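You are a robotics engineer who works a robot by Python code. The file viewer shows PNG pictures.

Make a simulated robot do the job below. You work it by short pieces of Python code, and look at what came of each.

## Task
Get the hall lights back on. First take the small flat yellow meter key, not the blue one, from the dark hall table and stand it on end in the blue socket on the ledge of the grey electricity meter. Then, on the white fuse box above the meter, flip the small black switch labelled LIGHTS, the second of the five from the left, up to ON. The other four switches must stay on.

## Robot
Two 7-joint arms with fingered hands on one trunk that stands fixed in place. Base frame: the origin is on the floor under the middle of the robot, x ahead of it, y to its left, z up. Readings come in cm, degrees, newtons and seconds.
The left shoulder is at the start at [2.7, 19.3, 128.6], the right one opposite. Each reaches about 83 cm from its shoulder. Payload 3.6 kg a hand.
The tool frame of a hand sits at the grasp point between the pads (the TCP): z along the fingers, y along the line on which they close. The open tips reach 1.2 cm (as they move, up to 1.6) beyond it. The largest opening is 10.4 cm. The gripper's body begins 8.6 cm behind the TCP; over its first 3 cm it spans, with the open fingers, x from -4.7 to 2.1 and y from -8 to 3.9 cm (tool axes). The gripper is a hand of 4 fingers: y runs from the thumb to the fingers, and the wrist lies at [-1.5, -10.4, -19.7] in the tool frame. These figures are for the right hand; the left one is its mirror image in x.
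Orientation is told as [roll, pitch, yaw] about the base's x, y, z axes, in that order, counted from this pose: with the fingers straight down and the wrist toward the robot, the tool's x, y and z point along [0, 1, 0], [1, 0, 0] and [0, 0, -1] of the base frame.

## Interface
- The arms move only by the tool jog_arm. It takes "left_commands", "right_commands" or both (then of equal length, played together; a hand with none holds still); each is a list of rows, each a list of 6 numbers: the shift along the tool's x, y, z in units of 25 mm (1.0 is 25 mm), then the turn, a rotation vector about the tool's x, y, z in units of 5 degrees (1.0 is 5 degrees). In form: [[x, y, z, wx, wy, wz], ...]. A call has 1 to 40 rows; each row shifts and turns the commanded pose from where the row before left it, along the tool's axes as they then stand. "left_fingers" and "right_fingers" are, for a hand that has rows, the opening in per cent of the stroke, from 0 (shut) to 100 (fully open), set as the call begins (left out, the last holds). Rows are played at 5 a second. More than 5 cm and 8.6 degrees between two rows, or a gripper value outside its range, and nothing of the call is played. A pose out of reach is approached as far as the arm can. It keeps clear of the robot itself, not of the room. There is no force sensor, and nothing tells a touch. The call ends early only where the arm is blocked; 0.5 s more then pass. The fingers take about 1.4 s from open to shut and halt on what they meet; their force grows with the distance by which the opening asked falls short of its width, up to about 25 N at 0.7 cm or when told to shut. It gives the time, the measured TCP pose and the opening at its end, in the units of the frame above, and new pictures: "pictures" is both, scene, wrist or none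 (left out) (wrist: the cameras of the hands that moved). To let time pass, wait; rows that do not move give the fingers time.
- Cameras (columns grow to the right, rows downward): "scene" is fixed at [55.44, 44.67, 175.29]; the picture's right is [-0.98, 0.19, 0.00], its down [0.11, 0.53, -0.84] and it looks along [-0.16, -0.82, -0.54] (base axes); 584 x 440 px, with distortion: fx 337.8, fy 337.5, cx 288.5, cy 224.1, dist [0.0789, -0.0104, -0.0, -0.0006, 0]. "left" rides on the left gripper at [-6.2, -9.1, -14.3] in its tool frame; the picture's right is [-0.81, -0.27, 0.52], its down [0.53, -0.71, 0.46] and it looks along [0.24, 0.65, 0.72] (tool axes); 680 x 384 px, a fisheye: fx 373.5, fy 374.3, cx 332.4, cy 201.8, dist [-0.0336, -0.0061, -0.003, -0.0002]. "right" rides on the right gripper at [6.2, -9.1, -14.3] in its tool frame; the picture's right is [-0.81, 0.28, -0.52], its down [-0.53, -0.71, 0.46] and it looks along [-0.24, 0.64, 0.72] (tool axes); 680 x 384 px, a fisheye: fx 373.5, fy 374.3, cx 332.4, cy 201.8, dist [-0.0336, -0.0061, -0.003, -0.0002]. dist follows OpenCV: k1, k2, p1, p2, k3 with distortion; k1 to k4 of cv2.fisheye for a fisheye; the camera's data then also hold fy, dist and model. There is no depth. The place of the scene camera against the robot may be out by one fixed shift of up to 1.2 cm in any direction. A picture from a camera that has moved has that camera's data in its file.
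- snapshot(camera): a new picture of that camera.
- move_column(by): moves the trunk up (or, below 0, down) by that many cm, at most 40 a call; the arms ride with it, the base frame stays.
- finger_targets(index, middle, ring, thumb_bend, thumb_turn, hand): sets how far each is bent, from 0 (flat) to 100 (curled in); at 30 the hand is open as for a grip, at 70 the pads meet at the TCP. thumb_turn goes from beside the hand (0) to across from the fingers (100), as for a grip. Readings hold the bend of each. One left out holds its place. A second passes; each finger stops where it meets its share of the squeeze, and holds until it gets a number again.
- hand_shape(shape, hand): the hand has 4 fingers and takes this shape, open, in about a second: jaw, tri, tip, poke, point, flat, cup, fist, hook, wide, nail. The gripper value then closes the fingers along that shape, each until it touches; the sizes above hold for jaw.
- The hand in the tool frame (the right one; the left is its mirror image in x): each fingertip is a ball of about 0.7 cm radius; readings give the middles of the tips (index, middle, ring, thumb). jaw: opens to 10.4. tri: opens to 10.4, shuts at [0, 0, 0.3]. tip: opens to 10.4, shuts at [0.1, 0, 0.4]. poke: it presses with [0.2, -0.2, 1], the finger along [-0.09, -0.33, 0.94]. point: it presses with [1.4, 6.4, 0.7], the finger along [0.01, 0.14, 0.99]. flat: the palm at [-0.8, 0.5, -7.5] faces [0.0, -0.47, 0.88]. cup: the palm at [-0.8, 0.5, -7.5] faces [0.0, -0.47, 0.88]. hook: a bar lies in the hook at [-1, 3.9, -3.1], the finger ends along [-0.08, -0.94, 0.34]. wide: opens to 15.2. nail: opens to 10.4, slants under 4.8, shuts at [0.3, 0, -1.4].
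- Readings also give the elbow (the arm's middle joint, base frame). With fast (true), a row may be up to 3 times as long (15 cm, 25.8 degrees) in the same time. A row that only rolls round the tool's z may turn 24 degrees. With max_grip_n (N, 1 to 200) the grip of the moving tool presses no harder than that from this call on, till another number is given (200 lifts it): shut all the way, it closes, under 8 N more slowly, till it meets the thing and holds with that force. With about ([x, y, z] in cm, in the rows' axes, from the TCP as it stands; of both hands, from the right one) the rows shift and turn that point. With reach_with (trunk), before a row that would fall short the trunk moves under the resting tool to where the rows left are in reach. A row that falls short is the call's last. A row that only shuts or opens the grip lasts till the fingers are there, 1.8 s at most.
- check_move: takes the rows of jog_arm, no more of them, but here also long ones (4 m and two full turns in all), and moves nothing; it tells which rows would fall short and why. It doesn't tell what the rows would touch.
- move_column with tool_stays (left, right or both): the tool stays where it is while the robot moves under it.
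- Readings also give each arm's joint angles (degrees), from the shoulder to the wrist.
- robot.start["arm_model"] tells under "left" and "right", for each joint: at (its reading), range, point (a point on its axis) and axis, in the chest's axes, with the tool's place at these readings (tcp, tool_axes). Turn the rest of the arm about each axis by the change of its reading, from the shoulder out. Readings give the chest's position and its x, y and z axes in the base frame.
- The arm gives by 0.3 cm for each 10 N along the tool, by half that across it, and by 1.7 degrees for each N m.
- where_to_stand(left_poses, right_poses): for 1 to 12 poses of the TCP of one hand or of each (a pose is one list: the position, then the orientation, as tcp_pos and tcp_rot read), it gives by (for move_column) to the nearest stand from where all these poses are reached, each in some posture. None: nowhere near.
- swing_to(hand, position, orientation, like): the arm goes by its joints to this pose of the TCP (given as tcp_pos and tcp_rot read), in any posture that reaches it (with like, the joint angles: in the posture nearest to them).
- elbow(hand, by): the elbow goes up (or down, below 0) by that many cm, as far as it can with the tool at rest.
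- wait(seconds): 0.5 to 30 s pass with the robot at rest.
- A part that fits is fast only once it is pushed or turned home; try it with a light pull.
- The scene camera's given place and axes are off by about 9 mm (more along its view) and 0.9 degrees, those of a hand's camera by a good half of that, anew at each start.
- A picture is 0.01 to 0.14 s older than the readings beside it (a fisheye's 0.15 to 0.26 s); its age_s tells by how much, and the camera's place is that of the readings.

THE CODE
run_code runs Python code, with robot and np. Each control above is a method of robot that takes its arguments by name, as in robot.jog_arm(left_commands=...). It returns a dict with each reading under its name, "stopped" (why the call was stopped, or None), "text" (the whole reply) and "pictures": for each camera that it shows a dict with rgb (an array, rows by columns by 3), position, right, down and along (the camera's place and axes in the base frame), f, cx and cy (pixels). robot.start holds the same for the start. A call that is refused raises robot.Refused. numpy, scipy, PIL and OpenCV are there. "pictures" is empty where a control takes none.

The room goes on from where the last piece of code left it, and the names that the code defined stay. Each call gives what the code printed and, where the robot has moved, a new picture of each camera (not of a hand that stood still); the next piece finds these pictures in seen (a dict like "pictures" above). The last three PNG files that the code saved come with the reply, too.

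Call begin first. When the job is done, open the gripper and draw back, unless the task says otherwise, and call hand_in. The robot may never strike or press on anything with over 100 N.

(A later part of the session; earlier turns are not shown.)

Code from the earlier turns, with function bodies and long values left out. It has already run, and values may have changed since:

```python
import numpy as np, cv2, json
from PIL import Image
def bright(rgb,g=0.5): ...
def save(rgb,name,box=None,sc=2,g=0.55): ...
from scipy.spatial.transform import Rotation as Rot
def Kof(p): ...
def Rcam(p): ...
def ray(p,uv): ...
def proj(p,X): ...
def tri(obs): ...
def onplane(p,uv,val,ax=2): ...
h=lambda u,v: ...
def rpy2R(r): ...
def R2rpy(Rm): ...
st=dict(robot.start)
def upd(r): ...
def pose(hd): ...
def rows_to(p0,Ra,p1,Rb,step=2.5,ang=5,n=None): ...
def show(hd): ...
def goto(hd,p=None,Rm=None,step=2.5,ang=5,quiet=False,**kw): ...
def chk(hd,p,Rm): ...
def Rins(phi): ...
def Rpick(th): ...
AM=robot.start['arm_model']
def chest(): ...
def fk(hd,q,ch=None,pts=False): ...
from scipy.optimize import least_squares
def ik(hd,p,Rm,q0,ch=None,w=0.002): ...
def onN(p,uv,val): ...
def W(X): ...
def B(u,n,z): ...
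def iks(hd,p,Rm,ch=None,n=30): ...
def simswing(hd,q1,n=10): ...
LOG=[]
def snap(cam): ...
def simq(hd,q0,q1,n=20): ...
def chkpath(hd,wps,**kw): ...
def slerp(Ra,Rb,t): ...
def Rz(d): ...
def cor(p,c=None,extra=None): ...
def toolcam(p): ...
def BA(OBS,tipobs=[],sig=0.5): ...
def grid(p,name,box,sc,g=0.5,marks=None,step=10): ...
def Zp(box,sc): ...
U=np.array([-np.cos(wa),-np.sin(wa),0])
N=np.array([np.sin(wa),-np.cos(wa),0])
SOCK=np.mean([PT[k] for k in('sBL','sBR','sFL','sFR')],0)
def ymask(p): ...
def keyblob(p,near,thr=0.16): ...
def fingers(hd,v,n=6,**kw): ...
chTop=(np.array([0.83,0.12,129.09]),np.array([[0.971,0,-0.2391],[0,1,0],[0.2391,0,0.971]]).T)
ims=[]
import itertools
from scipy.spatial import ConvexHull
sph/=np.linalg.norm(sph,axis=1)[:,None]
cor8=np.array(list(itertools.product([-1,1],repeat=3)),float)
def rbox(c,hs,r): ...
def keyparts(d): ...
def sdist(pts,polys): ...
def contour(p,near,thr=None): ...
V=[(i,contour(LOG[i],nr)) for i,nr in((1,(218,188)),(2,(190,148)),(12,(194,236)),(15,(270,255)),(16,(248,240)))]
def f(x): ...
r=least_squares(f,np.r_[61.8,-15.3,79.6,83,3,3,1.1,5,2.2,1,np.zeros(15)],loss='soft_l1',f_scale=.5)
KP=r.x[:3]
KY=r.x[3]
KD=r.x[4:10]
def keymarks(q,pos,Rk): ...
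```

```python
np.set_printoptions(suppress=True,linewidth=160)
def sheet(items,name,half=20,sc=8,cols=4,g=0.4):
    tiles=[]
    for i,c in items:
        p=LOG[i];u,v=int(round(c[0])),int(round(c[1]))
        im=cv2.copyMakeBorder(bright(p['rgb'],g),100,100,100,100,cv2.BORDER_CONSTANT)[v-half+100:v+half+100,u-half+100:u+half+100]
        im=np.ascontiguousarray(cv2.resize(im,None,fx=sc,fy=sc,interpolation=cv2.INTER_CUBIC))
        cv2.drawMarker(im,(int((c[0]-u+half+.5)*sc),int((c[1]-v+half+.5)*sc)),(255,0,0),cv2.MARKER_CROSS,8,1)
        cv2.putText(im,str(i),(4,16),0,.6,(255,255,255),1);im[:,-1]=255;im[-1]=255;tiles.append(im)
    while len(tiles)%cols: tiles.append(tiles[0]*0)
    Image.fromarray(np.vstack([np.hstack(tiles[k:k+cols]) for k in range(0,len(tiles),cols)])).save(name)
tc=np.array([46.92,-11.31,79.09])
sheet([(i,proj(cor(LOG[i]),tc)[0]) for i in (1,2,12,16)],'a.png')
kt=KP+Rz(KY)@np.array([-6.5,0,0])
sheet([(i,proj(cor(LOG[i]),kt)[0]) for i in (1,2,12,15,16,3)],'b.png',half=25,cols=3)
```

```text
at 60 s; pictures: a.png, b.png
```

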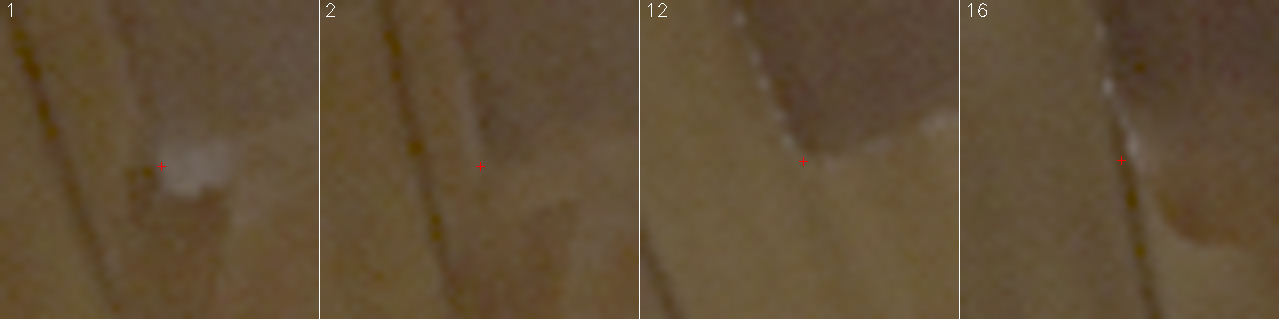

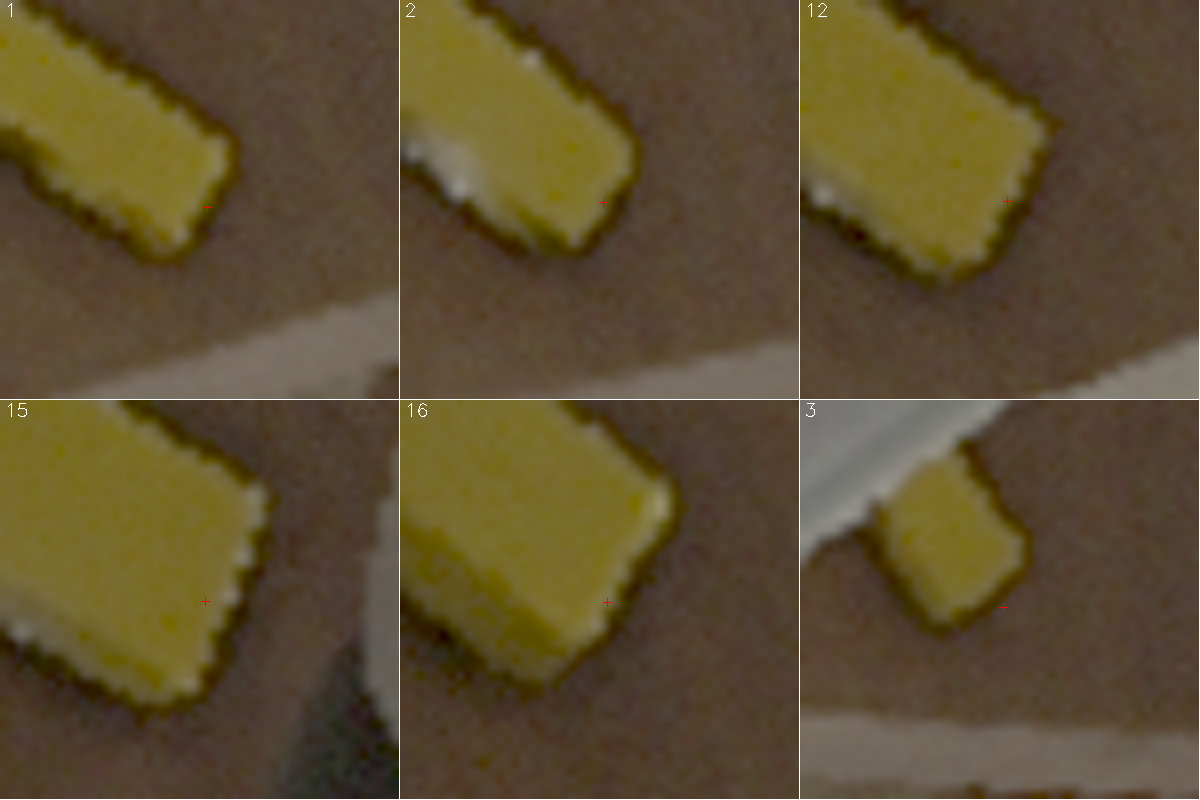

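```python
Rp=rpy2R([0,0,KY-90])
goto('right',[61.53,-15.45,86],Rp,right_fingers=55)
goto('right',[61.53,-15.45,82.3],Rp,step=1)
upd(robot.wait(seconds=0.5));show('right');print(st['right_fingertips'])
p=snap('right');q=cor(p)
grid(p,'a.png',(230,180,450,360),5,g=0.42,marks=keymarks(q,KP,Rz(KY))+[x for x in proj(toolcam(q),p['tips'])])
```

```text
right pos [61.35, -15.52, 86.04] rot [-0.2, -0.3, -7.2] w 5.37 q [59.8, 11.9, -19.8, 91.7, 5.6, -85.5, 25.8] elb [25.8, -24.64, 94.52] stopped None t 63.6
right pos [61.44, -15.53, 82.15] rot [-0.3, 0.4, -7.0] w 5.56 q [57.4, 11.5, -20.2, 87.5, 4.7, -79.7, 26.1] elb [24.88, -24.43, 93.37] stopped None t 64.8
right pos [61.45, -15.53, 82.19] rot [-0.3, 0.4, -7.0] w 5.56 q [57.4, 11.5, -20.2, 87.6, 4.7, -79.7, 26.1] elb [24.88, -24.43, 93.37] stopped None t 65.3
[[0.8, 3.48, 0.45], [-0.8, 3.54, 0.43], [-2.49, -0.72, -5.45], [-0.02, -3.59, 0.36]]
snap 17 right
at 65 s; pictures: scene, right, a.png
```

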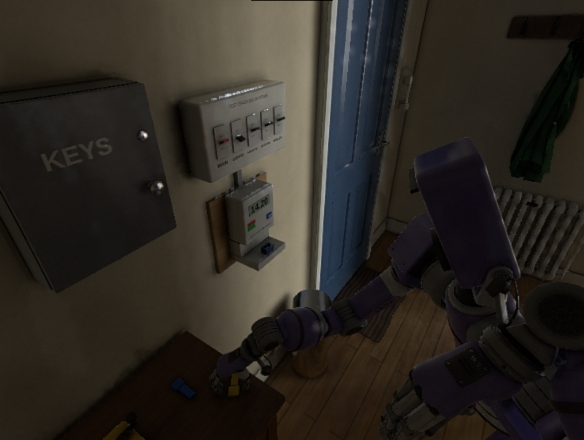

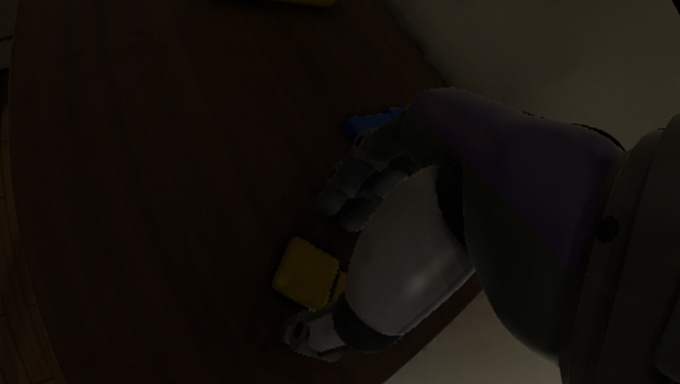

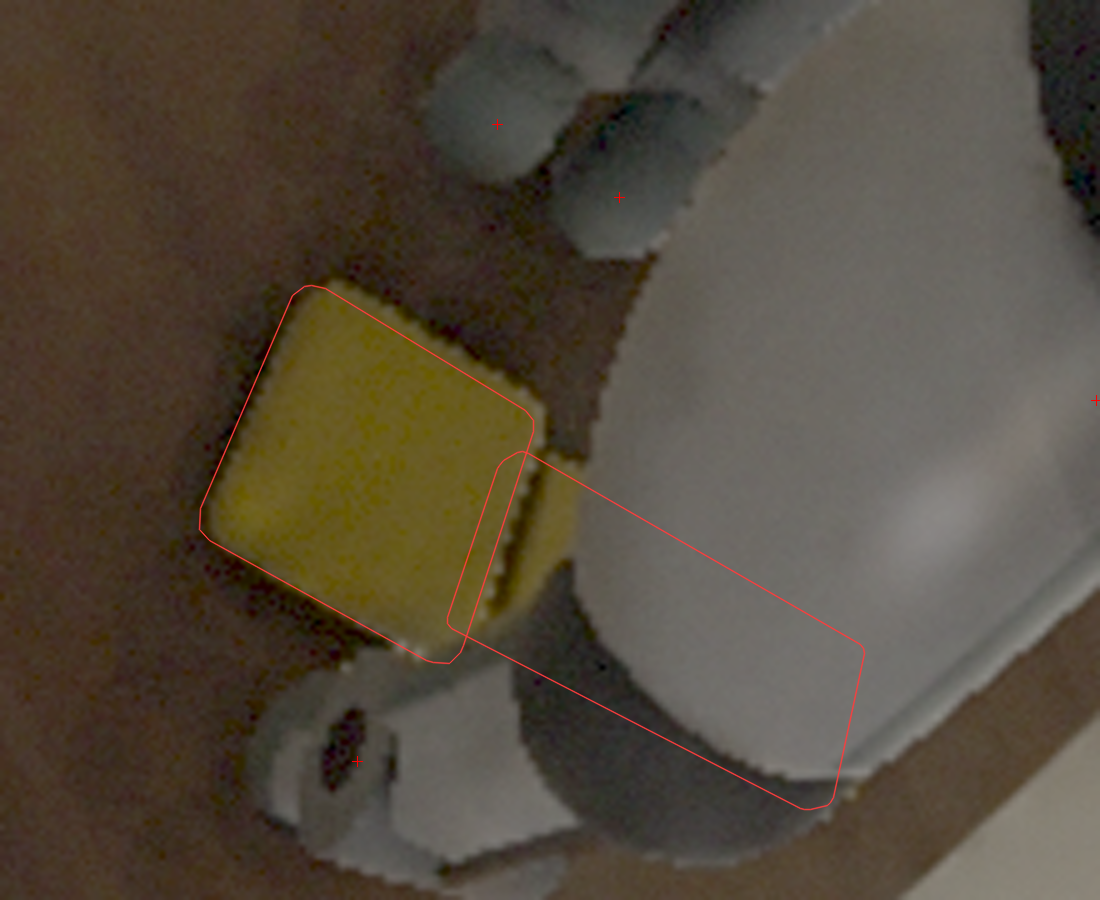

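```python
def rel(hd,d,n=1,rot=None,**kw):
    p0,Ra=pose(hd);Rb=Ra if rot is None else rot@Ra
    r=upd(robot.jog_arm(**{hd+'_commands':rows_to(p0,Ra,p0+np.array(d,float),Rb,n=n)+[[0]*6]},**kw))
    if r['stopped']:print('STOP',r['stopped'])
    return r
def headtop(p):
    im=cv2.GaussianBlur(p['rgb'].astype(np.float32),(0,0),1.0);Y=(im[...,1]-im[...,2])
    Y=Y[200:320,255:345];m=(Y>0.5*np.percentile(Y,90)).astype(np.uint8)
    n,lab,stt,cen=cv2.connectedComponentsWithStats(m);i=1+stt[1:,4].argmax();ys,xs=np.nonzero(lab==i)
    return np.percentile(xs*0.92+ys*0.39,5).round(2),np.percentile(-xs*0.5+ys*0.86,5).round(2)
print(headtop(p))
zc=82.2
for dz in (-0.8,-0.3,-0.3,-0.2):
    rel('right',[0,0,dz]);upd(robot.wait(seconds=0.5));zc+=dz;p=snap('right')
    print(round(zc,2),st['right_tcp_pos'],st['right_tcp_rot'],p['position'],st['right_fingertips'],headtop(p))
q=cor(p)
grid(p,'a.png',(230,180,450,360),5,g=0.42,marks=keymarks(q,KP,Rz(KY))+[x for x in proj(toolcam(q),p['tips'])])
```

```text
(np.float64(51.48), np.float64(13.19))
snap 18 right
81.4 [61.48, -15.36, 81.35] [-0.3, 0.4, -7.0] [53.23 -8.01 95.83] [[0.8, 3.48, 0.45], [-0.8, 3.54, 0.43], [-2.49, -0.72, -5.45], [-0.02, -3.59, 0.36]] (np.float64(55.8), np.float64(6.9))
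snap 19 right
81.1 [61.57, -15.52, 81.23] [-0.2, 0.3, -7.0] [53.08 -8.1  95.51] [[0.8, 3.48, 0.45], [-0.8, 3.54, 0.43], [-2.49, -0.72, -5.45], [-0.02, -3.59, 0.36]] (np.float64(56.47), np.float64(4.82))
snap 20 right
80.8 [61.62, -15.49, 81.22] [-0.3, -0.2, -7.0] [53.22 -7.99 95.44] [[0.89, 3.62, 0.4], [-0.91, 3.5, 0.39], [-2.49, -0.72, -5.45], [-0.02, -3.66, 0.25]] (np.float64(57.42), np.float64(5.58))
snap 21 right
80.6 [61.63, -15.51, 81.18] [-0.1, -0.2, -7.0] [53.25 -7.97 95.42] [[0.74, 3.68, 0.45], [-0.91, 3.5, 0.39], [-2.49, -0.72, -5.45], [-0.02, -3.66, 0.25]] (np.float64(57.43), np.float64(6.11))
at 70 s; pictures: scene, right, a.png
```

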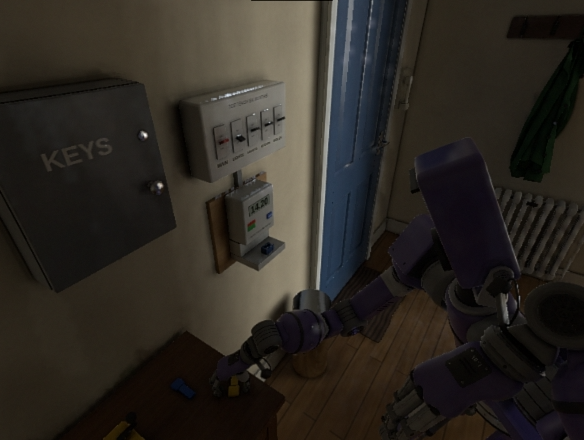

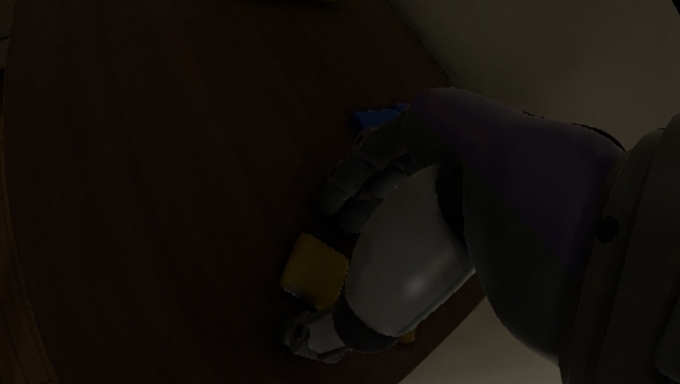

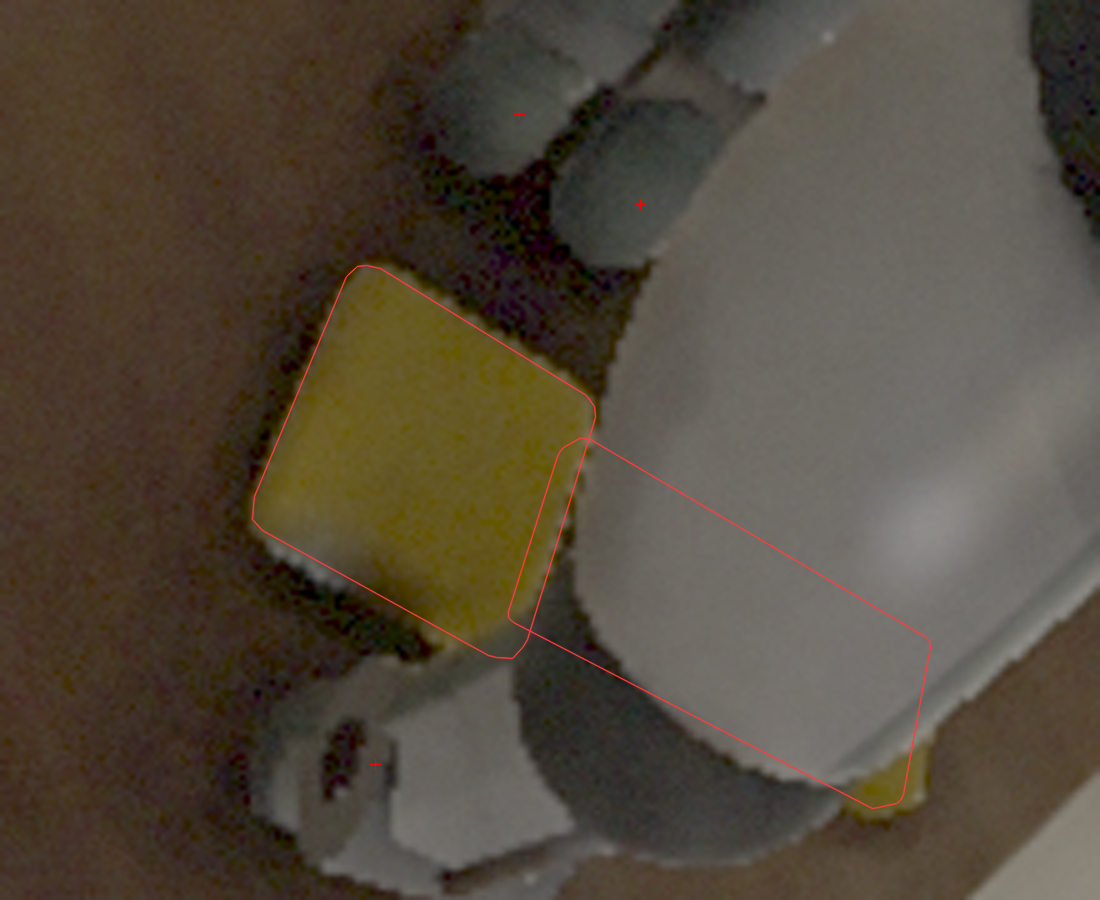

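```python
for dz in (0.3,0.2,0.2,0.2):
    rel('right',[0,0,dz]);upd(robot.wait(seconds=0.5));zc+=dz;p=snap('right')
    print(round(zc,2),st['right_tcp_pos'],st['right_tcp_rot'],p['position'],st['right_fingertips'],headtop(p),st['right_joint angles'])
V=[(i,contour(LOG[i],nr,0.35)) for i,nr in((12,(194,236)),(15,(270,255)),(16,(248,240)))]
for th in (0.6,0.8,1.0,1.2):
    def f(x):
        Rk=Rz(x[3]);parts=keyparts([x[4],x[5],th,x[6],x[7],th*.9]);r=[]
        for j,(i,c) in enumerate(V):
            q=cor(LOG[i],extra=np.r_[x[8+3*j:11+3*j],0,0,0]); r.append(sdist(c,[proj(q,P@Rk.T+x[:3]) for P in parts])/2)
        r.append(x[8:]/0.04)
        return np.concatenate(r)
    r=least_squares(f,np.r_[61.8,-15.3,79.6,83,3,3,5,2.2,np.zeros(9)],loss='soft_l1',f_scale=.5);print(th,r.x.round(2),np.sqrt(np.mean(r.fun**2)))
```

```text
snap 22 right
80.9 [61.55, -15.37, 81.1] [-0.4, -0.1, -7.1] [53.21 -8.07 95.38] [[0.74, 3.68, 0.45], [-0.92, 3.59, 0.35], [-2.49, -0.72, -5.45], [0.08, -3.54, 0.32]] (np.float64(57.51), np.float64(4.57)) [56.9, 11.3, -20.4, 86.2, 4.1, -77.5, 26.3]
snap 23 right
81.1 [61.47, -15.5, 81.24] [-0.3, 0.1, -7.1] [53.26 -7.98 95.35] [[0.8, 3.52, 0.42], [-0.88, 3.64, 0.37], [-2.49, -0.72, -5.45], [0.08, -3.54, 0.32]] (np.float64(57.25), np.float64(5.22)) [57.0, 11.3, -20.4, 86.2, 4.3, -77.8, 26.2]
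snap 24 right
81.3 [61.54, -15.47, 81.32] [-0.1, 0.2, -7.1] [53.33 -8.01 95.55] [[0.8, 3.52, 0.42], [-0.83, 3.57, 0.4], [-2.49, -0.72, -5.45], [0.08, -3.54, 0.32]] (np.float64(56.5), np.float64(6.18)) [57.1, 11.3, -20.3, 86.2, 4.4, -78.1, 26.2]
snap 25 right
81.5 [61.69, -15.56, 81.66] [-0.1, 0.2, -7.1] [53.24 -8.15 95.9 ] [[0.8, 3.52, 0.42], [-0.83, 3.57, 0.4], [-2.49, -0.72, -5.45], [0.08, -3.54, 0.32]] (np.float64(53.52), np.float64(10.65)) [57.4, 11.4, -20.2, 86.3, 4.5, -78.4, 26.0]
0.6 [ 61.33 -15.39  80.39  82.7    3.05   3.17   4.95   2.18   0.08  -0.01   0.01  -0.05   0.02   0.     0.    -0.01  -0.01] 0.5074451064762153
0.8 [ 61.4  -15.41  80.27  82.73   3.06   3.05   4.95   2.07   0.09  -0.03   0.01  -0.05   0.01   0.01  -0.     0.01  -0.03] 0.5322707231468295
1.0 [ 61.47 -15.41  80.14  82.74   3.07   2.94   4.97   1.96   0.08  -0.04   0.01  -0.06  -0.     0.01  -0.     0.03  -0.13] 0.5794098893824665
1.2 [ 61.45 -15.38  80.13  82.74   3.06   2.82   4.96   1.84   0.06  -0.03   0.01  -0.09   0.     0.01   0.     0.01  -0.26] 0.6571163460490314
at 75 s; pictures: scene, right
```

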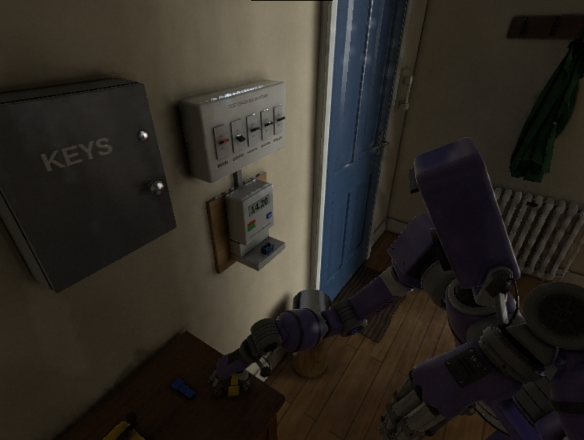

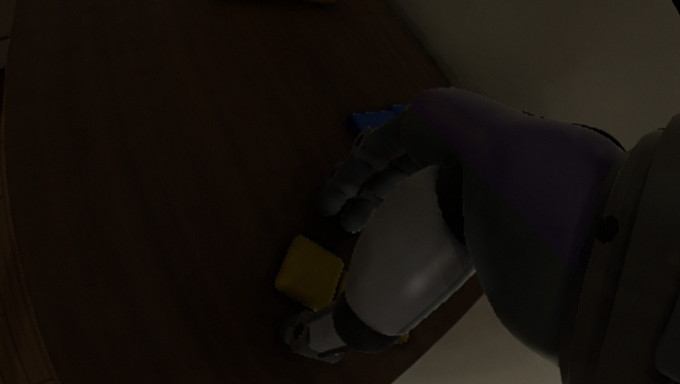

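```python
fingers('right',43,n=4)
p0,Ra=pose('right')
rel('right',[-0.12,0.05,0],rot=Rot.from_euler('y',-1.3,degrees=True).as_matrix())
rel('right',[0,0,-0.48],n=2); show('right')
p=snap('right');print(headtop(p))
im1=grid(p,None,(250,190,430,360),4,g=0.42)
fingers('right',0,n=8,max_grip_n=12);show('right')
p=snap('right');print(headtop(p))
im2=grid(p,None,(250,190,430,360),4,g=0.42)
Image.fromarray(np.hstack([im1,im2])).save('a.png')
```

```text
43 w 4.43 [[0.82, 2.95, 0.38], [-0.95, 2.93, 0.38], [-2.49, -0.72, -5.45], [-0.05, -2.92, 0.31]] [53.0, 53.0, 95.0, 53.0, 100.0] None
right pos [61.54, -15.54, 81.26] rot [0.3, -1.1, -7.1] w 4.43 q [56.1, 11.5, -20.1, 87.1, 4.0, -76.6, 26.5] elb [24.01, -24.34, 92.96] stopped None t 77.8
snap 26 right
(np.float64(56.28), np.float64(5.59))
0 w 2.43 [[0.87, 1.61, 0.38], [-0.97, 1.46, 0.45], [-2.48, -0.66, -6.5], [-0.02, -2.61, 0.32]] [63.0, 63.0, 100.0, 56.0, 100.0] None
right pos [61.52, -15.52, 81.27] rot [0.3, -1.1, -7.1] w 2.43 q [56.1, 11.5, -20.2, 87.1, 4.0, -76.6, 26.5] elb [24.01, -24.34, 92.96] stopped None t 80.1
snap 27 right
(np.float64(56.63), np.float64(11.9))
at 80 s; pictures: scene, right, a.png
```

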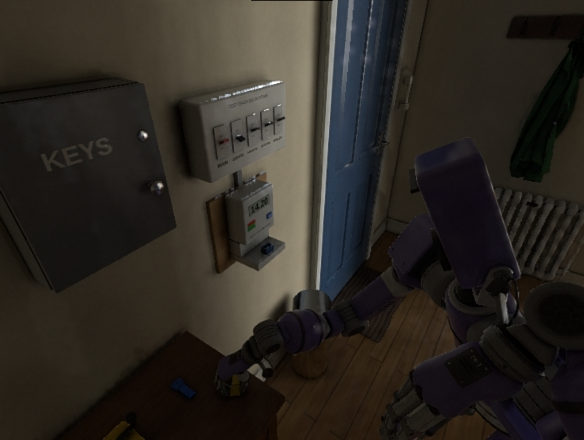

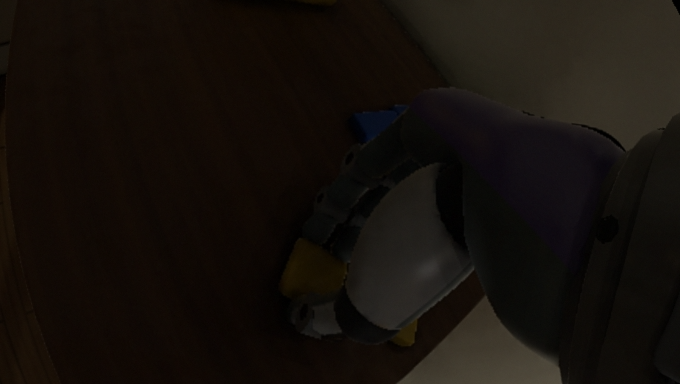

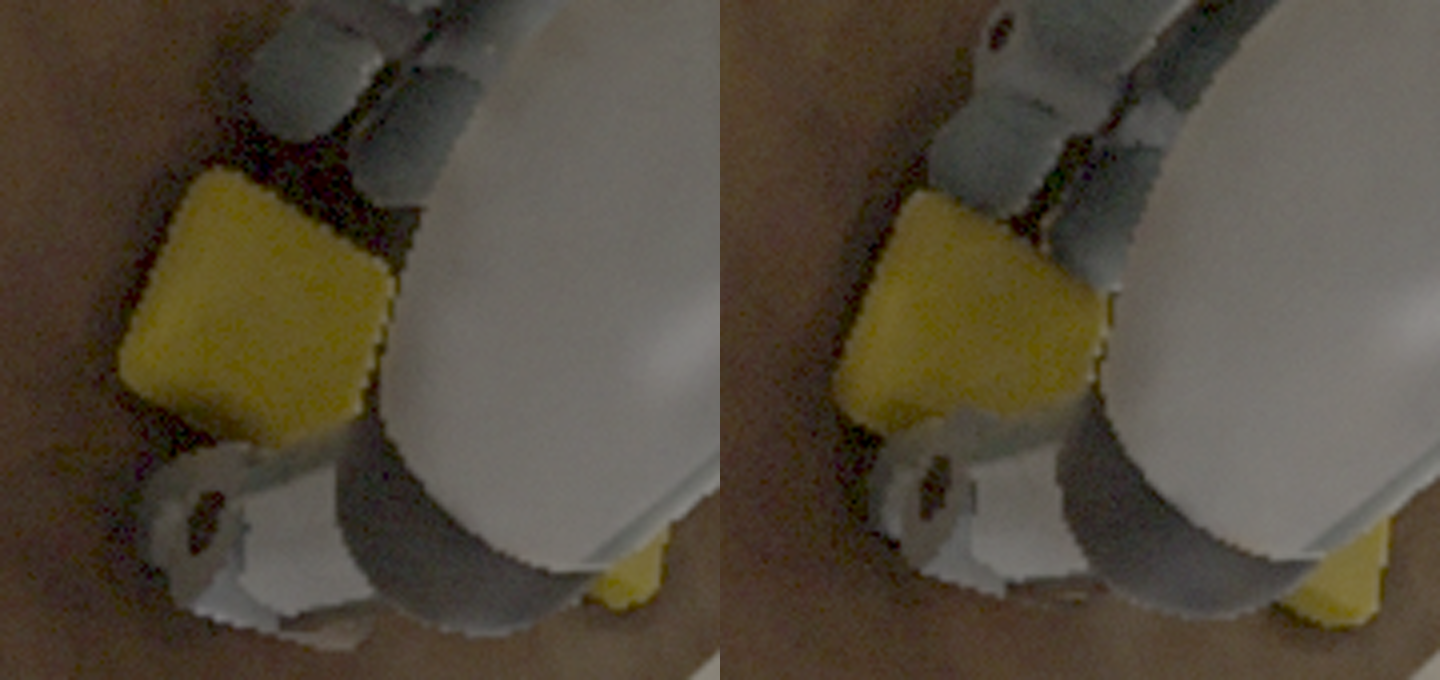

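```python
rel('right',[0,0,3],n=6);upd(robot.wait(seconds=0.5));show('right');print(st['right_fingertips'])
p=snap('right');print(headtop(p))
im1=grid(p,None,(250,190,430,360),4,g=0.42)
rel('right',[0,0,6],n=6);upd(robot.wait(seconds=1));show('right');print(st['right_fingertips'])
p=snap('right');print(headtop(p))
im2=grid(p,None,(250,190,430,360),4,g=0.42)
Image.fromarray(np.hstack([im1,im2])).save('a.png')
```

```text
right pos [61.5, -15.48, 83.91] rot [0.2, -1.1, -7.1] w 2.25 q [57.6, 11.6, -19.6, 90.3, 4.6, -81.2, 26.0] elb [24.8, -24.45, 93.61] stopped None t 82.4
[[0.87, 1.61, 0.38], [-0.97, 1.46, 0.45], [-2.49, -0.4, -6.54], [-0.02, -2.61, 0.32]]
snap 28 right
(np.float64(55.45), np.float64(12.23))
right pos [61.37, -15.47, 89.74] rot [0.3, -1.1, -7.1] w 2.25 q [62.5, 11.5, -18.4, 95.1, 6.3, -90.7, 24.7] elb [26.89, -24.47, 94.87] stopped None t 85.0
[[0.87, 1.61, 0.38], [-0.97, 1.46, 0.45], [-2.49, -0.4, -6.54], [-0.02, -2.61, 0.32]]
snap 29 right
(np.float64(54.59), np.float64(12.02))
at 85 s; pictures: scene, right, a.png
```

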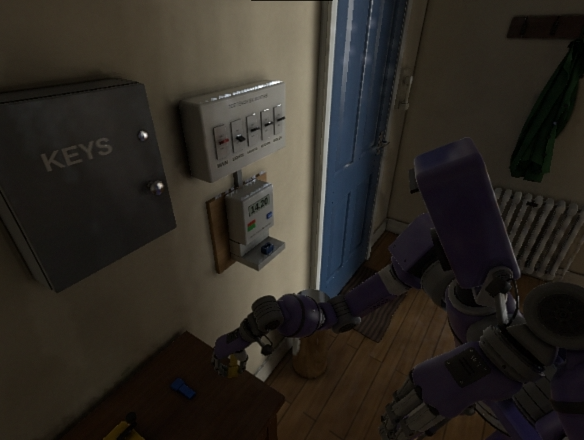

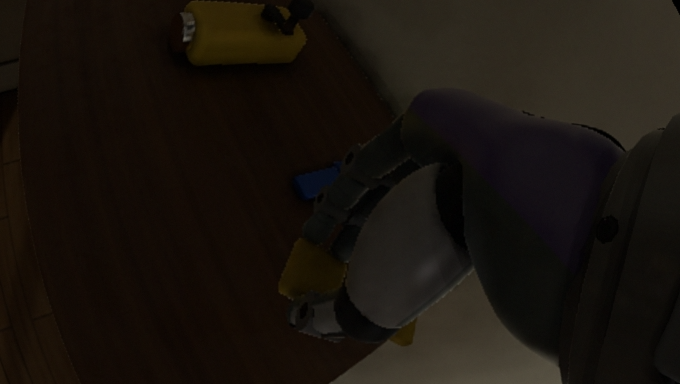

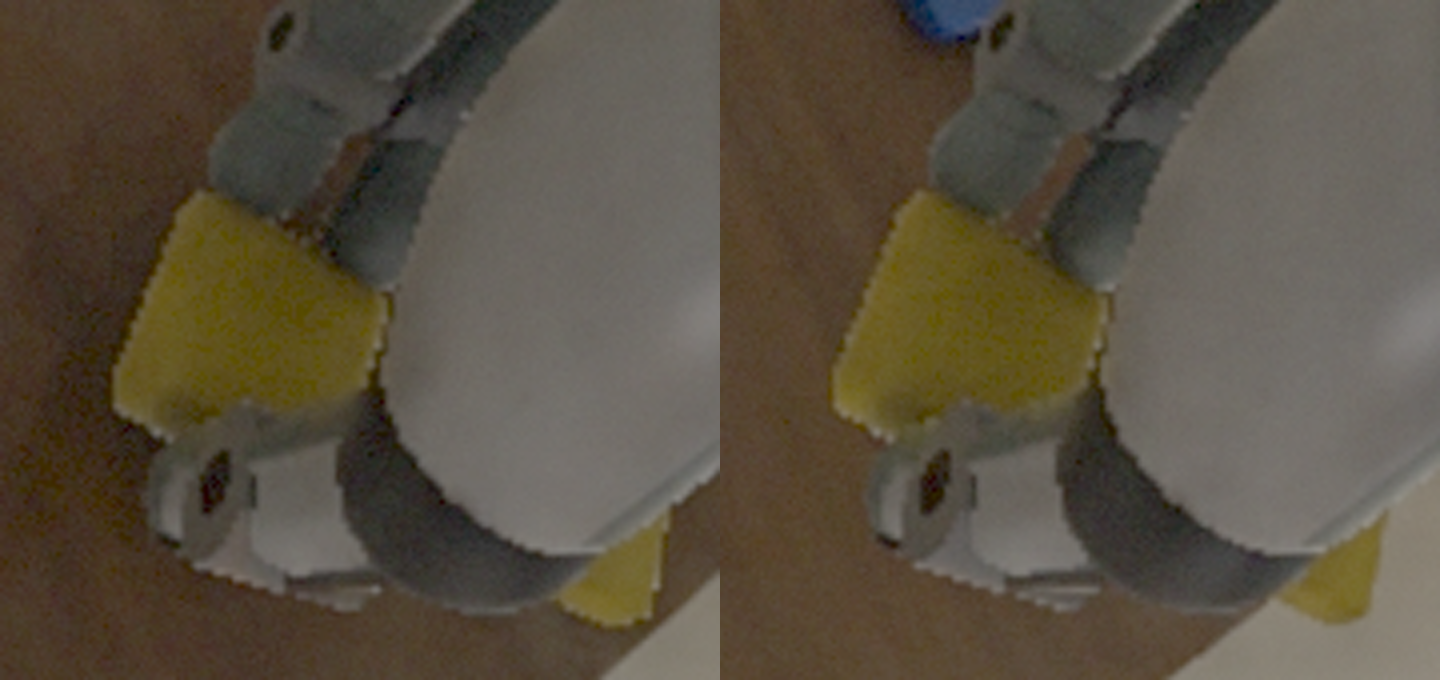

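```python
p0,Ra=pose('right')
wps=[([60,-19,98],slerp(Ra,Rins(0),.12)),([56,-28,104],slerp(Ra,Rins(0),.55)),(B(-2,60,109),Rins(0))]
print([W(w_[0]) for w_ in wps])
if chkpath('right',wps):
    for w_ in wps: goto('right',*w_,step=1.5,ang=3.5)
    upd(robot.wait(seconds=0.5));p=snap('right');print(st['right_fingertips']);save(p['rgb'],'a.png')
```

```text
[array([-28.99,  55.86,  98.  ]), array([-19.8,  59.4, 104. ]), array([ -2.,  60., 109.])]
20 every row is in reach
right fingertips at the last pose, as now bent (base frame): [[43.1, -42.4, 110.3], [43.2, -42.4, 108.5], [39.6, -36.1, 106.9], [46.0, -39.4, 109.4]]
right pos [60.03, -19.04, 98.33] rot [7.3, -12.0, -19.5] w 2.37 q [60.9, 13.9, -13.3, 111.1, 1.2, -95.9, 33.6] elb [26.03, -26.19, 95.07] stopped None t 86.8
right pos [56.12, -28.0, 104.04] rot [51.3, -28.9, -78.7] w 2.37 q [41.4, 13.1, -12.9, 126.7, -43.8, -80.2, 83.6] elb [17.18, -25.24, 89.65] stopped None t 90.8
right pos [43.71, -40.9, 108.92] rot [90.0, -0.1, -135.1] w 2.37 q [38.0, 10.0, -5.5, 126.1, -79.3, -94.7, 134.2] elb [15.58, -24.31, 89.0] stopped None t 94.9
snap 30 right
[[0.89, 1.44, 0.42], [-0.87, 1.49, 0.28], [-2.49, -0.4, -6.54], [0.14, -2.75, 0.23]]
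at 95 s; pictures: scene, right, a.png
```

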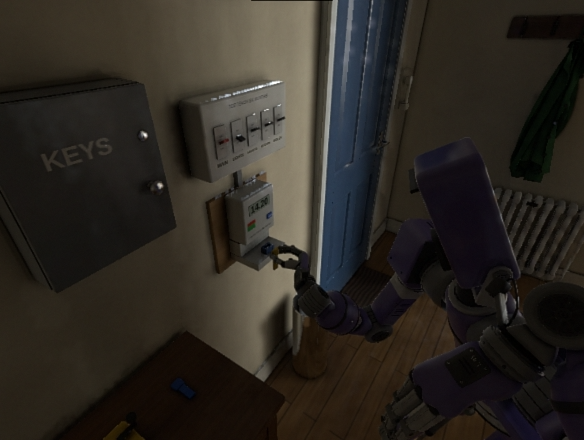

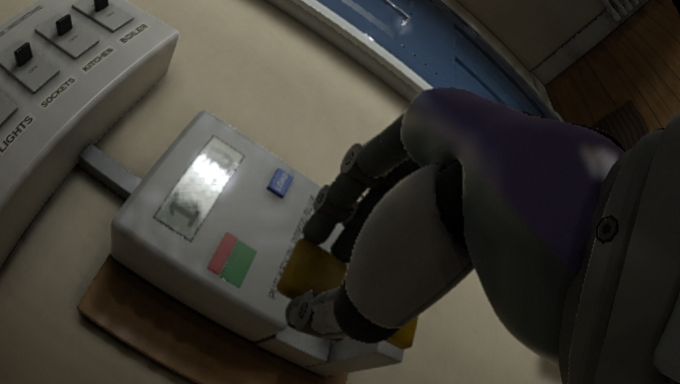

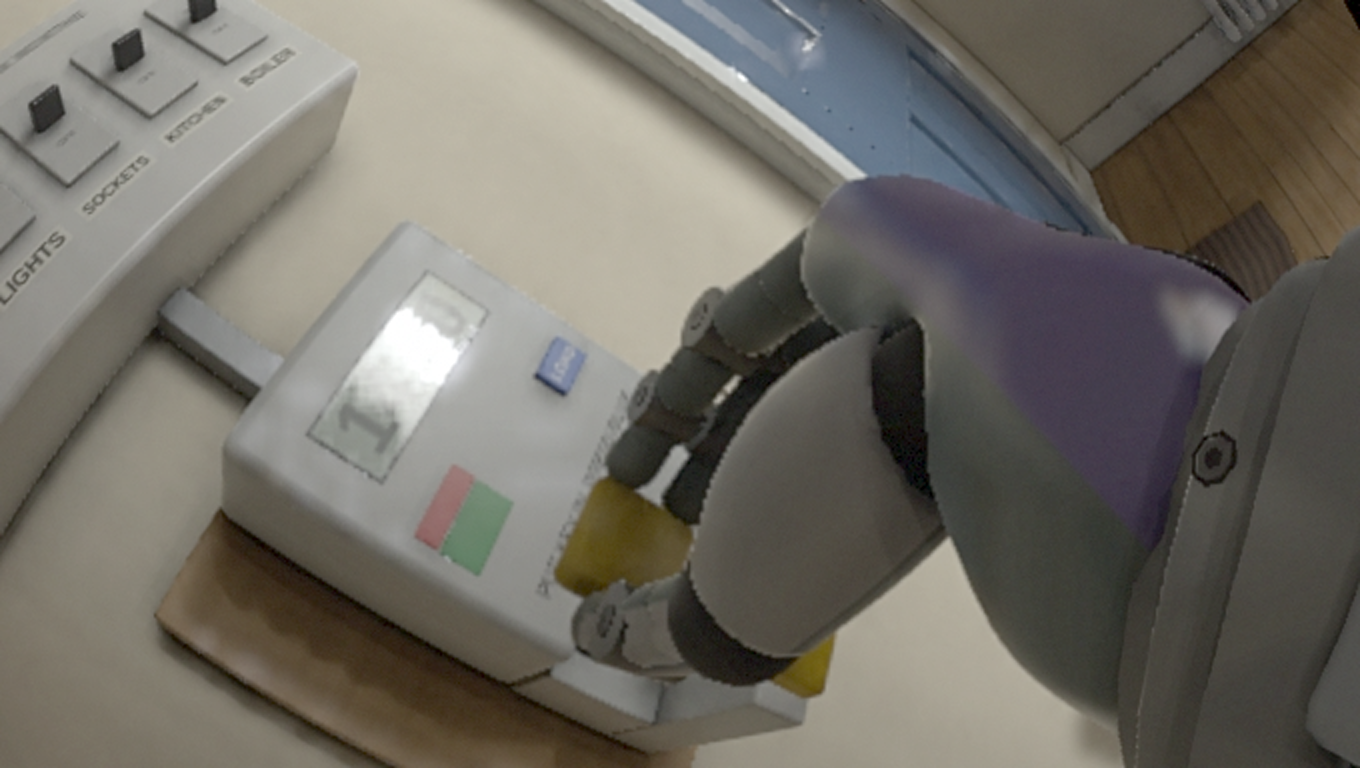

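```python
pl=snap('left');TL=toolcam(pl)
def camat(T,p,Rm):
    q=dict(T);q['position']=p+Rm@T['position']
    for k in('right','down','along'):q[k]=Rm@T[k]
    return q
ql=np.array(st['left_joint angles']);lo,hi=np.array(AM['left']['range']).T
tgt=SOCK+[0,0,3]
def f(q,want):
    p,RR,P=fk('left',q,pts=True);c=camat(TL,p,RR);uv=proj(c,tgt)[0]
    hp=np.array([p+RR@np.array(v) for v in([0,6,0],[0,-6,0],[3,6,0],[0,0,-10])]+[c['position'],P[5]])
    return np.r_[(c['position']-want)*np.array([1,1,.6]),(uv-[480,150])/25,np.maximum(0,lo+12-q),np.maximum(0,q-hi+12),np.maximum(0,25-q[3]),3*np.maximum(0,hp@N-67),3*np.maximum(0,hp@U+15),3*np.maximum(0,92-hp[:,2]),(q-ql)*0.015]
for want in (B(-22,62,108),B(-20,56,108)):
  for q0 in (ql,np.array([90,-5,-60,40,90,-80,60.])):
    r=least_squares(f,q0,args=(want,));q=r.x;p,RR,P=fk('left',q,pts=True);c=camat(TL,p,RR)
    print(q.round(0),'tcp',p.round(1),W(p),R2rpy(RR).round(0),'cam',W(c['position']),proj(c,tgt).round(0),'elb',P[3].round(0),'wr',W(P[5]))
```

```text
snap 31 left
[107. -13. -91.  52. -11. -71. 101.] tcp [ 72.7 -15.3 108. ] [-40.6   62.24 107.95] [ -9. -54.  12.] cam [-23.6   56.08 109.6 ] [[484. 154.]] elb [ 36.   9. 114.] wr [-24.79  46.67 110.77]
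[109. -13. -89.  37. 130. -63.  58.] tcp [ 49.6 -27.9 100.1] [-15.36  54.77 100.1 ] [-69.  51. -30.] cam [-26.97  54.54 114.06] [[582. 203.]] elb [ 36.  10. 114.] wr [-33.04  47.54 111.74]
[107. -12. -92.  62.  -4. -85.  99.] tcp [ 68.4 -14.3 105.1] [-38.24  58.44 105.14] [ -6. -48.  16.] cam [-20.89  54.22 108.44] [[484. 153.]] elb [ 36.  10. 113.] wr [-21.24  44.86 110.31]
[106. -12. -89.  43. 117. -38.  24.] tcp [ 53.5 -30.8  97.6] [-16.05  59.58  97.61] [-52.   7. -32.] cam [-21.79  50.86 112.46] [[586. 152.]] elb [ 36.  10. 113.] wr [-30.14  47.13 109.72]
at 95 s; pictures: none, as the robot has not moved
```

```python
goto('right',B(8.6,65.5,109),Rins(0),step=1.5)
upd(robot.wait(seconds=0.5));p=snap('right');save(p['rgb'],'a.png')
RL=rpy2R([-9,-54,12]);p0,Ra=pose('left')
wps=[([55,8,114],slerp(Ra,RL,.6)),([71.5,-14.5,107],RL)]
if chkpath('left',wps):
    for w_ in wps: goto('left',*w_,step=2.5,ang=4)
    upd(robot.wait(seconds=0.5));p=snap('left');save(p['rgb'],'b.png');show('right')
```

```text
right pos [40.18, -52.28, 109.11] rot [90.0, -0.1, -135.0] w 2.37 q [29.3, 20.7, 14.2, 128.2, -59.8, -86.3, 136.9] elb [10.77, -30.86, 89.75] stopped None t 97.6
snap 32 right
14 every row is in reach
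left fingertips at the last pose, as now bent (base frame): [[75.1, -14.5, 111.6], [75.1, -12.8, 111.5], [74.7, -11.1, 111.7], [68.3, -15.3, 102.2]]
left pos [55.06, 7.82, 113.92] rot [-3.1, -32.8, 4.8] w 10.36 q [131.0, 40.8, -91.1, 128.8, 33.5, -89.9, 93.0] elb [31.59, 37.6, 124.34] stopped None t 100.9
left pos [71.72, -14.45, 107.1] rot [-8.7, -53.9, 12.1] w 10.36 q [110.4, -10.4, -97.8, 58.0, -5.6, -74.6, 104.7] elb [36.68, 10.73, 114.82] stopped None t 103.7
snap 33 left
right pos [40.21, -52.28, 109.16] rot [90.0, -0.1, -135.1] w 2.37 q [29.7, 20.7, 14.2, 128.3, -59.8, -86.4, 136.5] elb [11.0, -31.18, 89.7] stopped None t 104.2
at 104 s; pictures: scene, right, left, a.png, b.png
```

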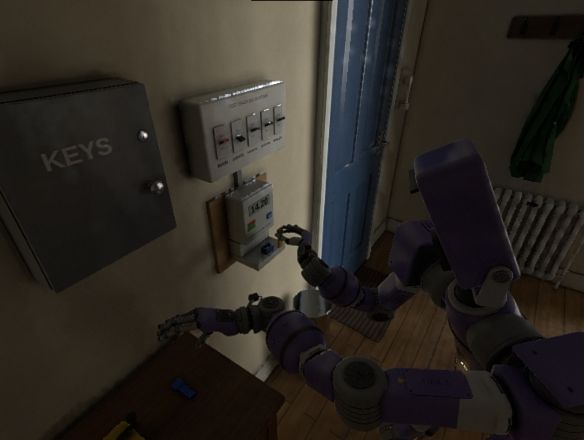

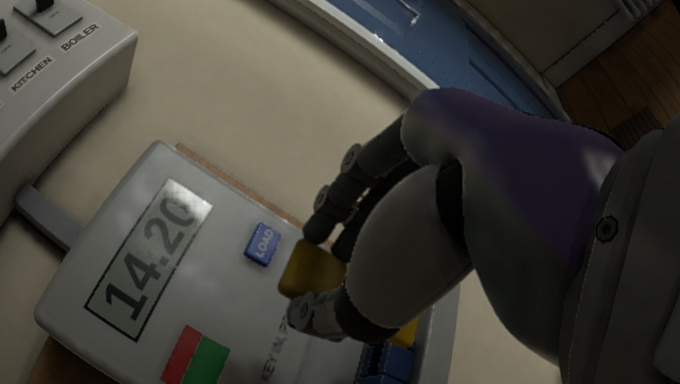

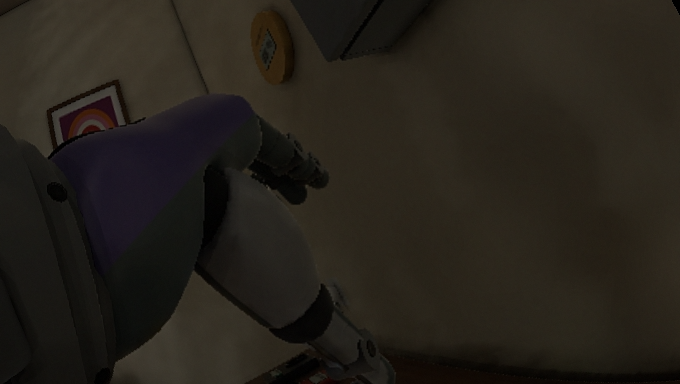

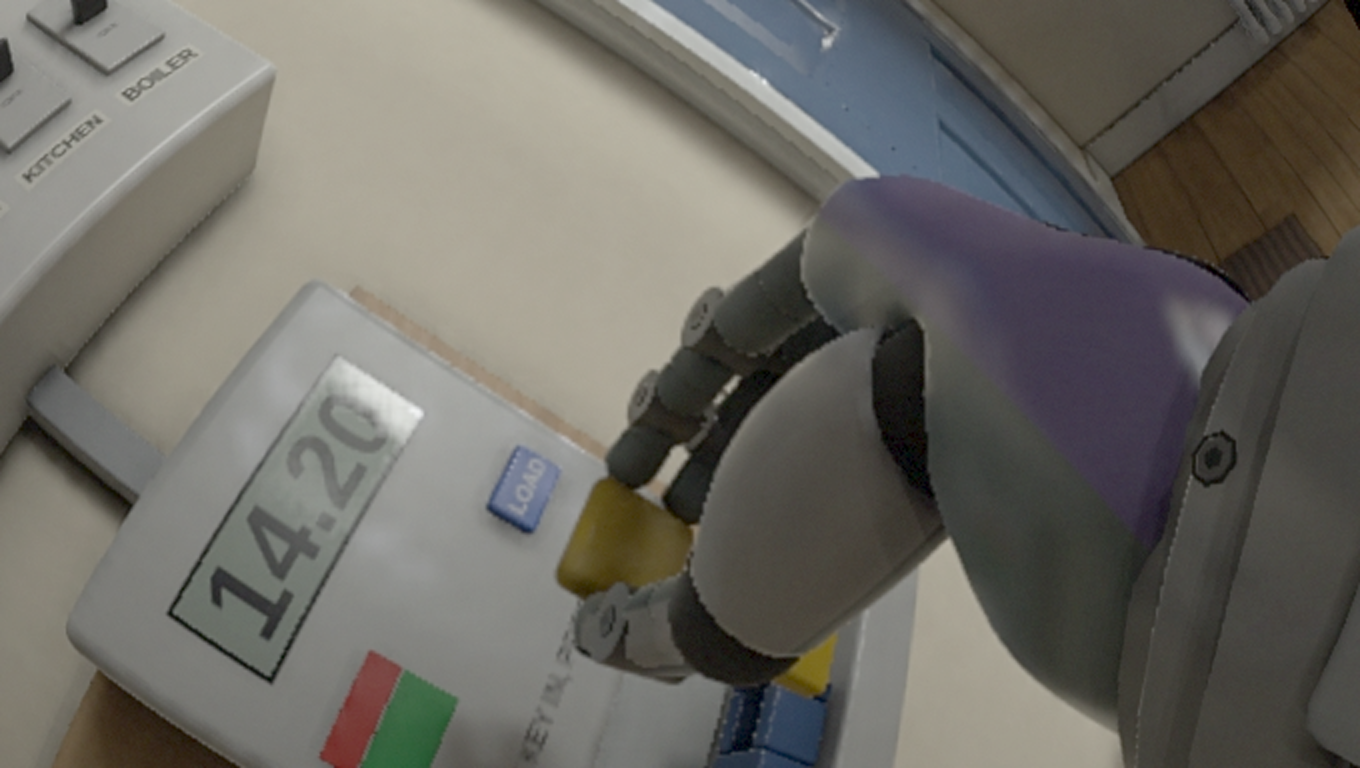

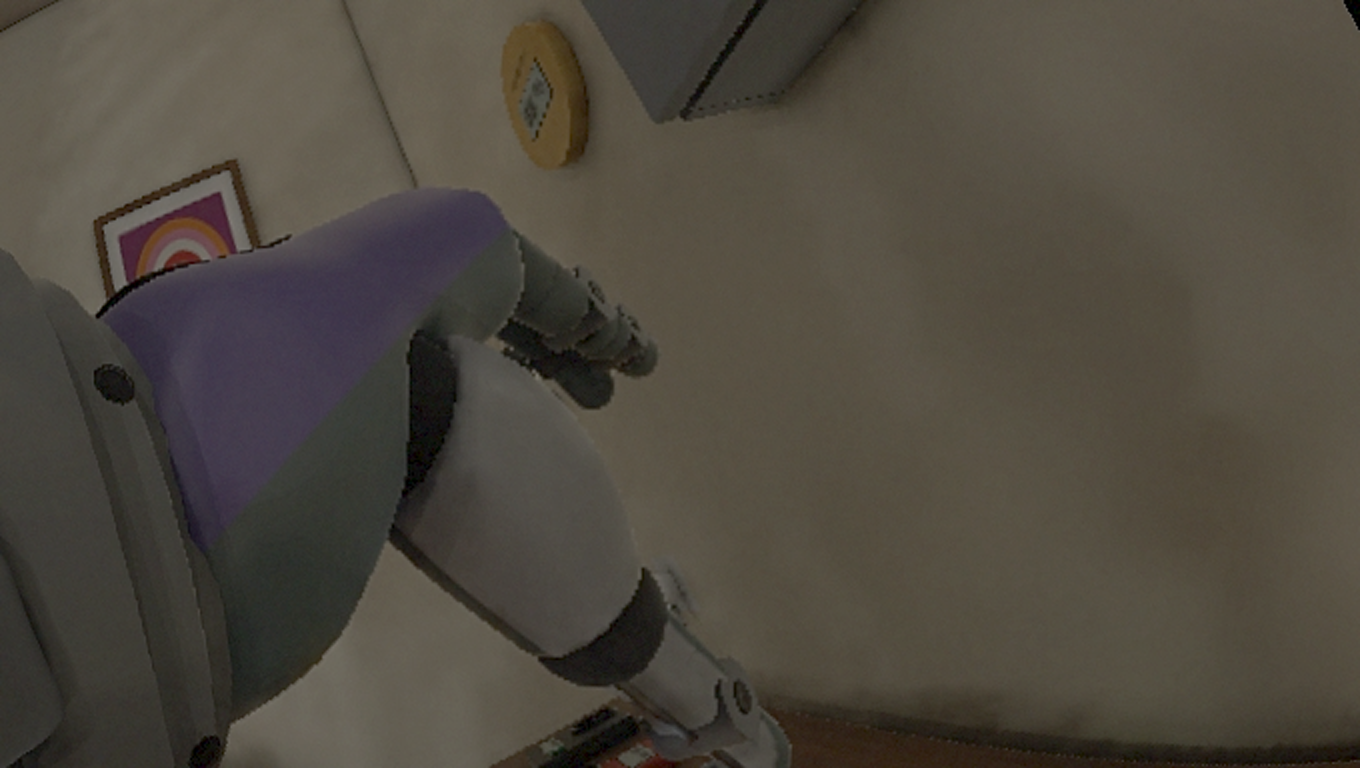

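```python
ql=np.array(st['left_joint angles'])
def f(q,want,uvw):
    p,RR,P=fk('left',q,pts=True);c=camat(TL,p,RR);d=tgt-c['position'];d/=np.linalg.norm(d)
    hp=np.array([p+RR@np.array(v) for v in([0,6,0],[0,-6,0],[3,6,0],[0,0,-10])]+[c['position'],P[5]])
    return np.r_[(c['position']-want)*np.array([1,1,.6]),(d-ray(c,uvw)[1])*30,np.maximum(0,lo+10-q),np.maximum(0,q-hi+10),np.maximum(0,25-q[3]),3*np.maximum(0,hp@N-68),3*np.maximum(0,hp@U+14),3*np.maximum(0,92-hp[:,2]),(q-ql)*0.015]
sols=[]
for want in (B(-24,62,108),B(-22,56,108)):
  for q0 in (ql,np.array([90,-5,-60,40,90,-80,60.]),np.array([110,-5,-90,50,60,-30,60.])):
    r=least_squares(f,q0,args=(want,(520,150)));q=r.x;p,RR,P=fk('left',q,pts=True);c=camat(TL,p,RR);sols.append((q,p,RR))
    print(q.round(0),'tcp',p.round(1),W(p),R2rpy(RR).round(0),'cam',W(c['position']),proj(c,tgt).round(0),'elb',P[3].round(0),'wr',W(P[5]),round(r.cost,1))
```

```text
[ 112.  -16. -118.   37.    8.   34.  163.] tcp [ 52.8 -31.7  97.8] [-14.91  59.81  97.77] [-63.   2. -36.] cam [-23.42  49.82 110.32] [[538. 175.]] elb [ 36.   8. 115.] wr [-31.37  46.98 105.83] 83.9
[107. -14. -85.  33. 135. -71.  61.] tcp [ 47.6 -28.1 102.9] [-13.76  53.57 102.92] [-87.  59. -45.] cam [-27.82  55.13 114.31] [[543. 173.]] elb [ 36.   9. 114.] wr [-33.55  47.96 111.69] 45.4
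[107. -14. -85.  33. 135. -71.  61.] tcp [ 47.6 -28.1 102.9] [-13.76  53.57 102.92] [-87.  59. -45.] cam [-27.82  55.13 114.31] [[543. 173.]] elb [ 36.   9. 114.] wr [-33.55  47.96 111.69] 45.4
[ 110.  -15. -110.   38.   -6.   31.  162.] tcp [ 52.9 -32.1  97.8] [-14.68  60.14  97.77] [-58.  -3. -38.] cam [-22.33  49.33 110.2 ] [[536. 160.]] elb [ 36.   9. 114.] wr [-30.73  47.05 106.24] 27.2
[103. -14. -82.  36. 126. -53.  27.] tcp [ 50.2 -30.   98.6] [-14.27  56.68  98.63] [-67.  24. -38.] cam [-24.55  51.79 112.78] [[542. 153.]] elb [ 36.   9. 112.] wr [-32.04  47.53 108.67] 21.7
[103. -14. -82.  36. 126. -53.  27.] tcp [ 50.2 -30.   98.6] [-14.27  56.68  98.63] [-67.  24. -38.] cam [-24.55  51.79 112.78] [[542. 153.]] elb [ 36.   9. 112.] wr [-32.04  47.53 108.67] 21.7
at 104 s; pictures: none, as the robot has not moved
```

```python
fingers('left',15,n=5)
RL=rpy2R([-62,18,-38]);pL=np.array([51.5,-28.5,97.5]);p0,Ra=pose('left')
c=camat(TL,pL,RL);print(W(c['position']),proj(c,tgt),W(pL),W(pL+RL@[1.5,-10.4,-19.7]))
wps=[([66,-16,99],slerp(Ra,RL,.35)),([58,-22,96.5],slerp(Ra,RL,.7)),(pL,RL)]
for w_ in wps: print(W(w_[0]),'wrist',W(np.array(w_[0])+w_[1]@[1.5,-10.4,-19.7]))
ok=chkpath('left',wps)
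```

```text
15 w 1.5 [[-0.56, 1.47, 0.39], [1.06, 1.48, 0.37], [2.65, 1.62, 0.03], [-0.02, -1.51, 0.36]] [64.0, 64.0, 64.0, 64.0, 100.0] None
[-25.4   50.67 112.04] [[557.89300163 141.22129124]] [-16.26  56.57  97.5 ] [-33.32  46.98 108.25]
[-35.36  57.98  99.  ] wrist [-29.66  39.91 110.81]
[-25.46  56.57  96.5 ] wrist [-32.91  41.23 110.91]
[-16.26  56.57  97.5 ] wrist [-33.32  46.98 108.25]
15 every row is in reach
left fingertips at the last pose, as now bent (base frame): [[52.2, -29.8, 97.5], [52.3, -28.9, 96.0], [52.8, -27.9, 94.8], [50.0, -27.6, 97.9]]
at 107 s; pictures: scene, left
```

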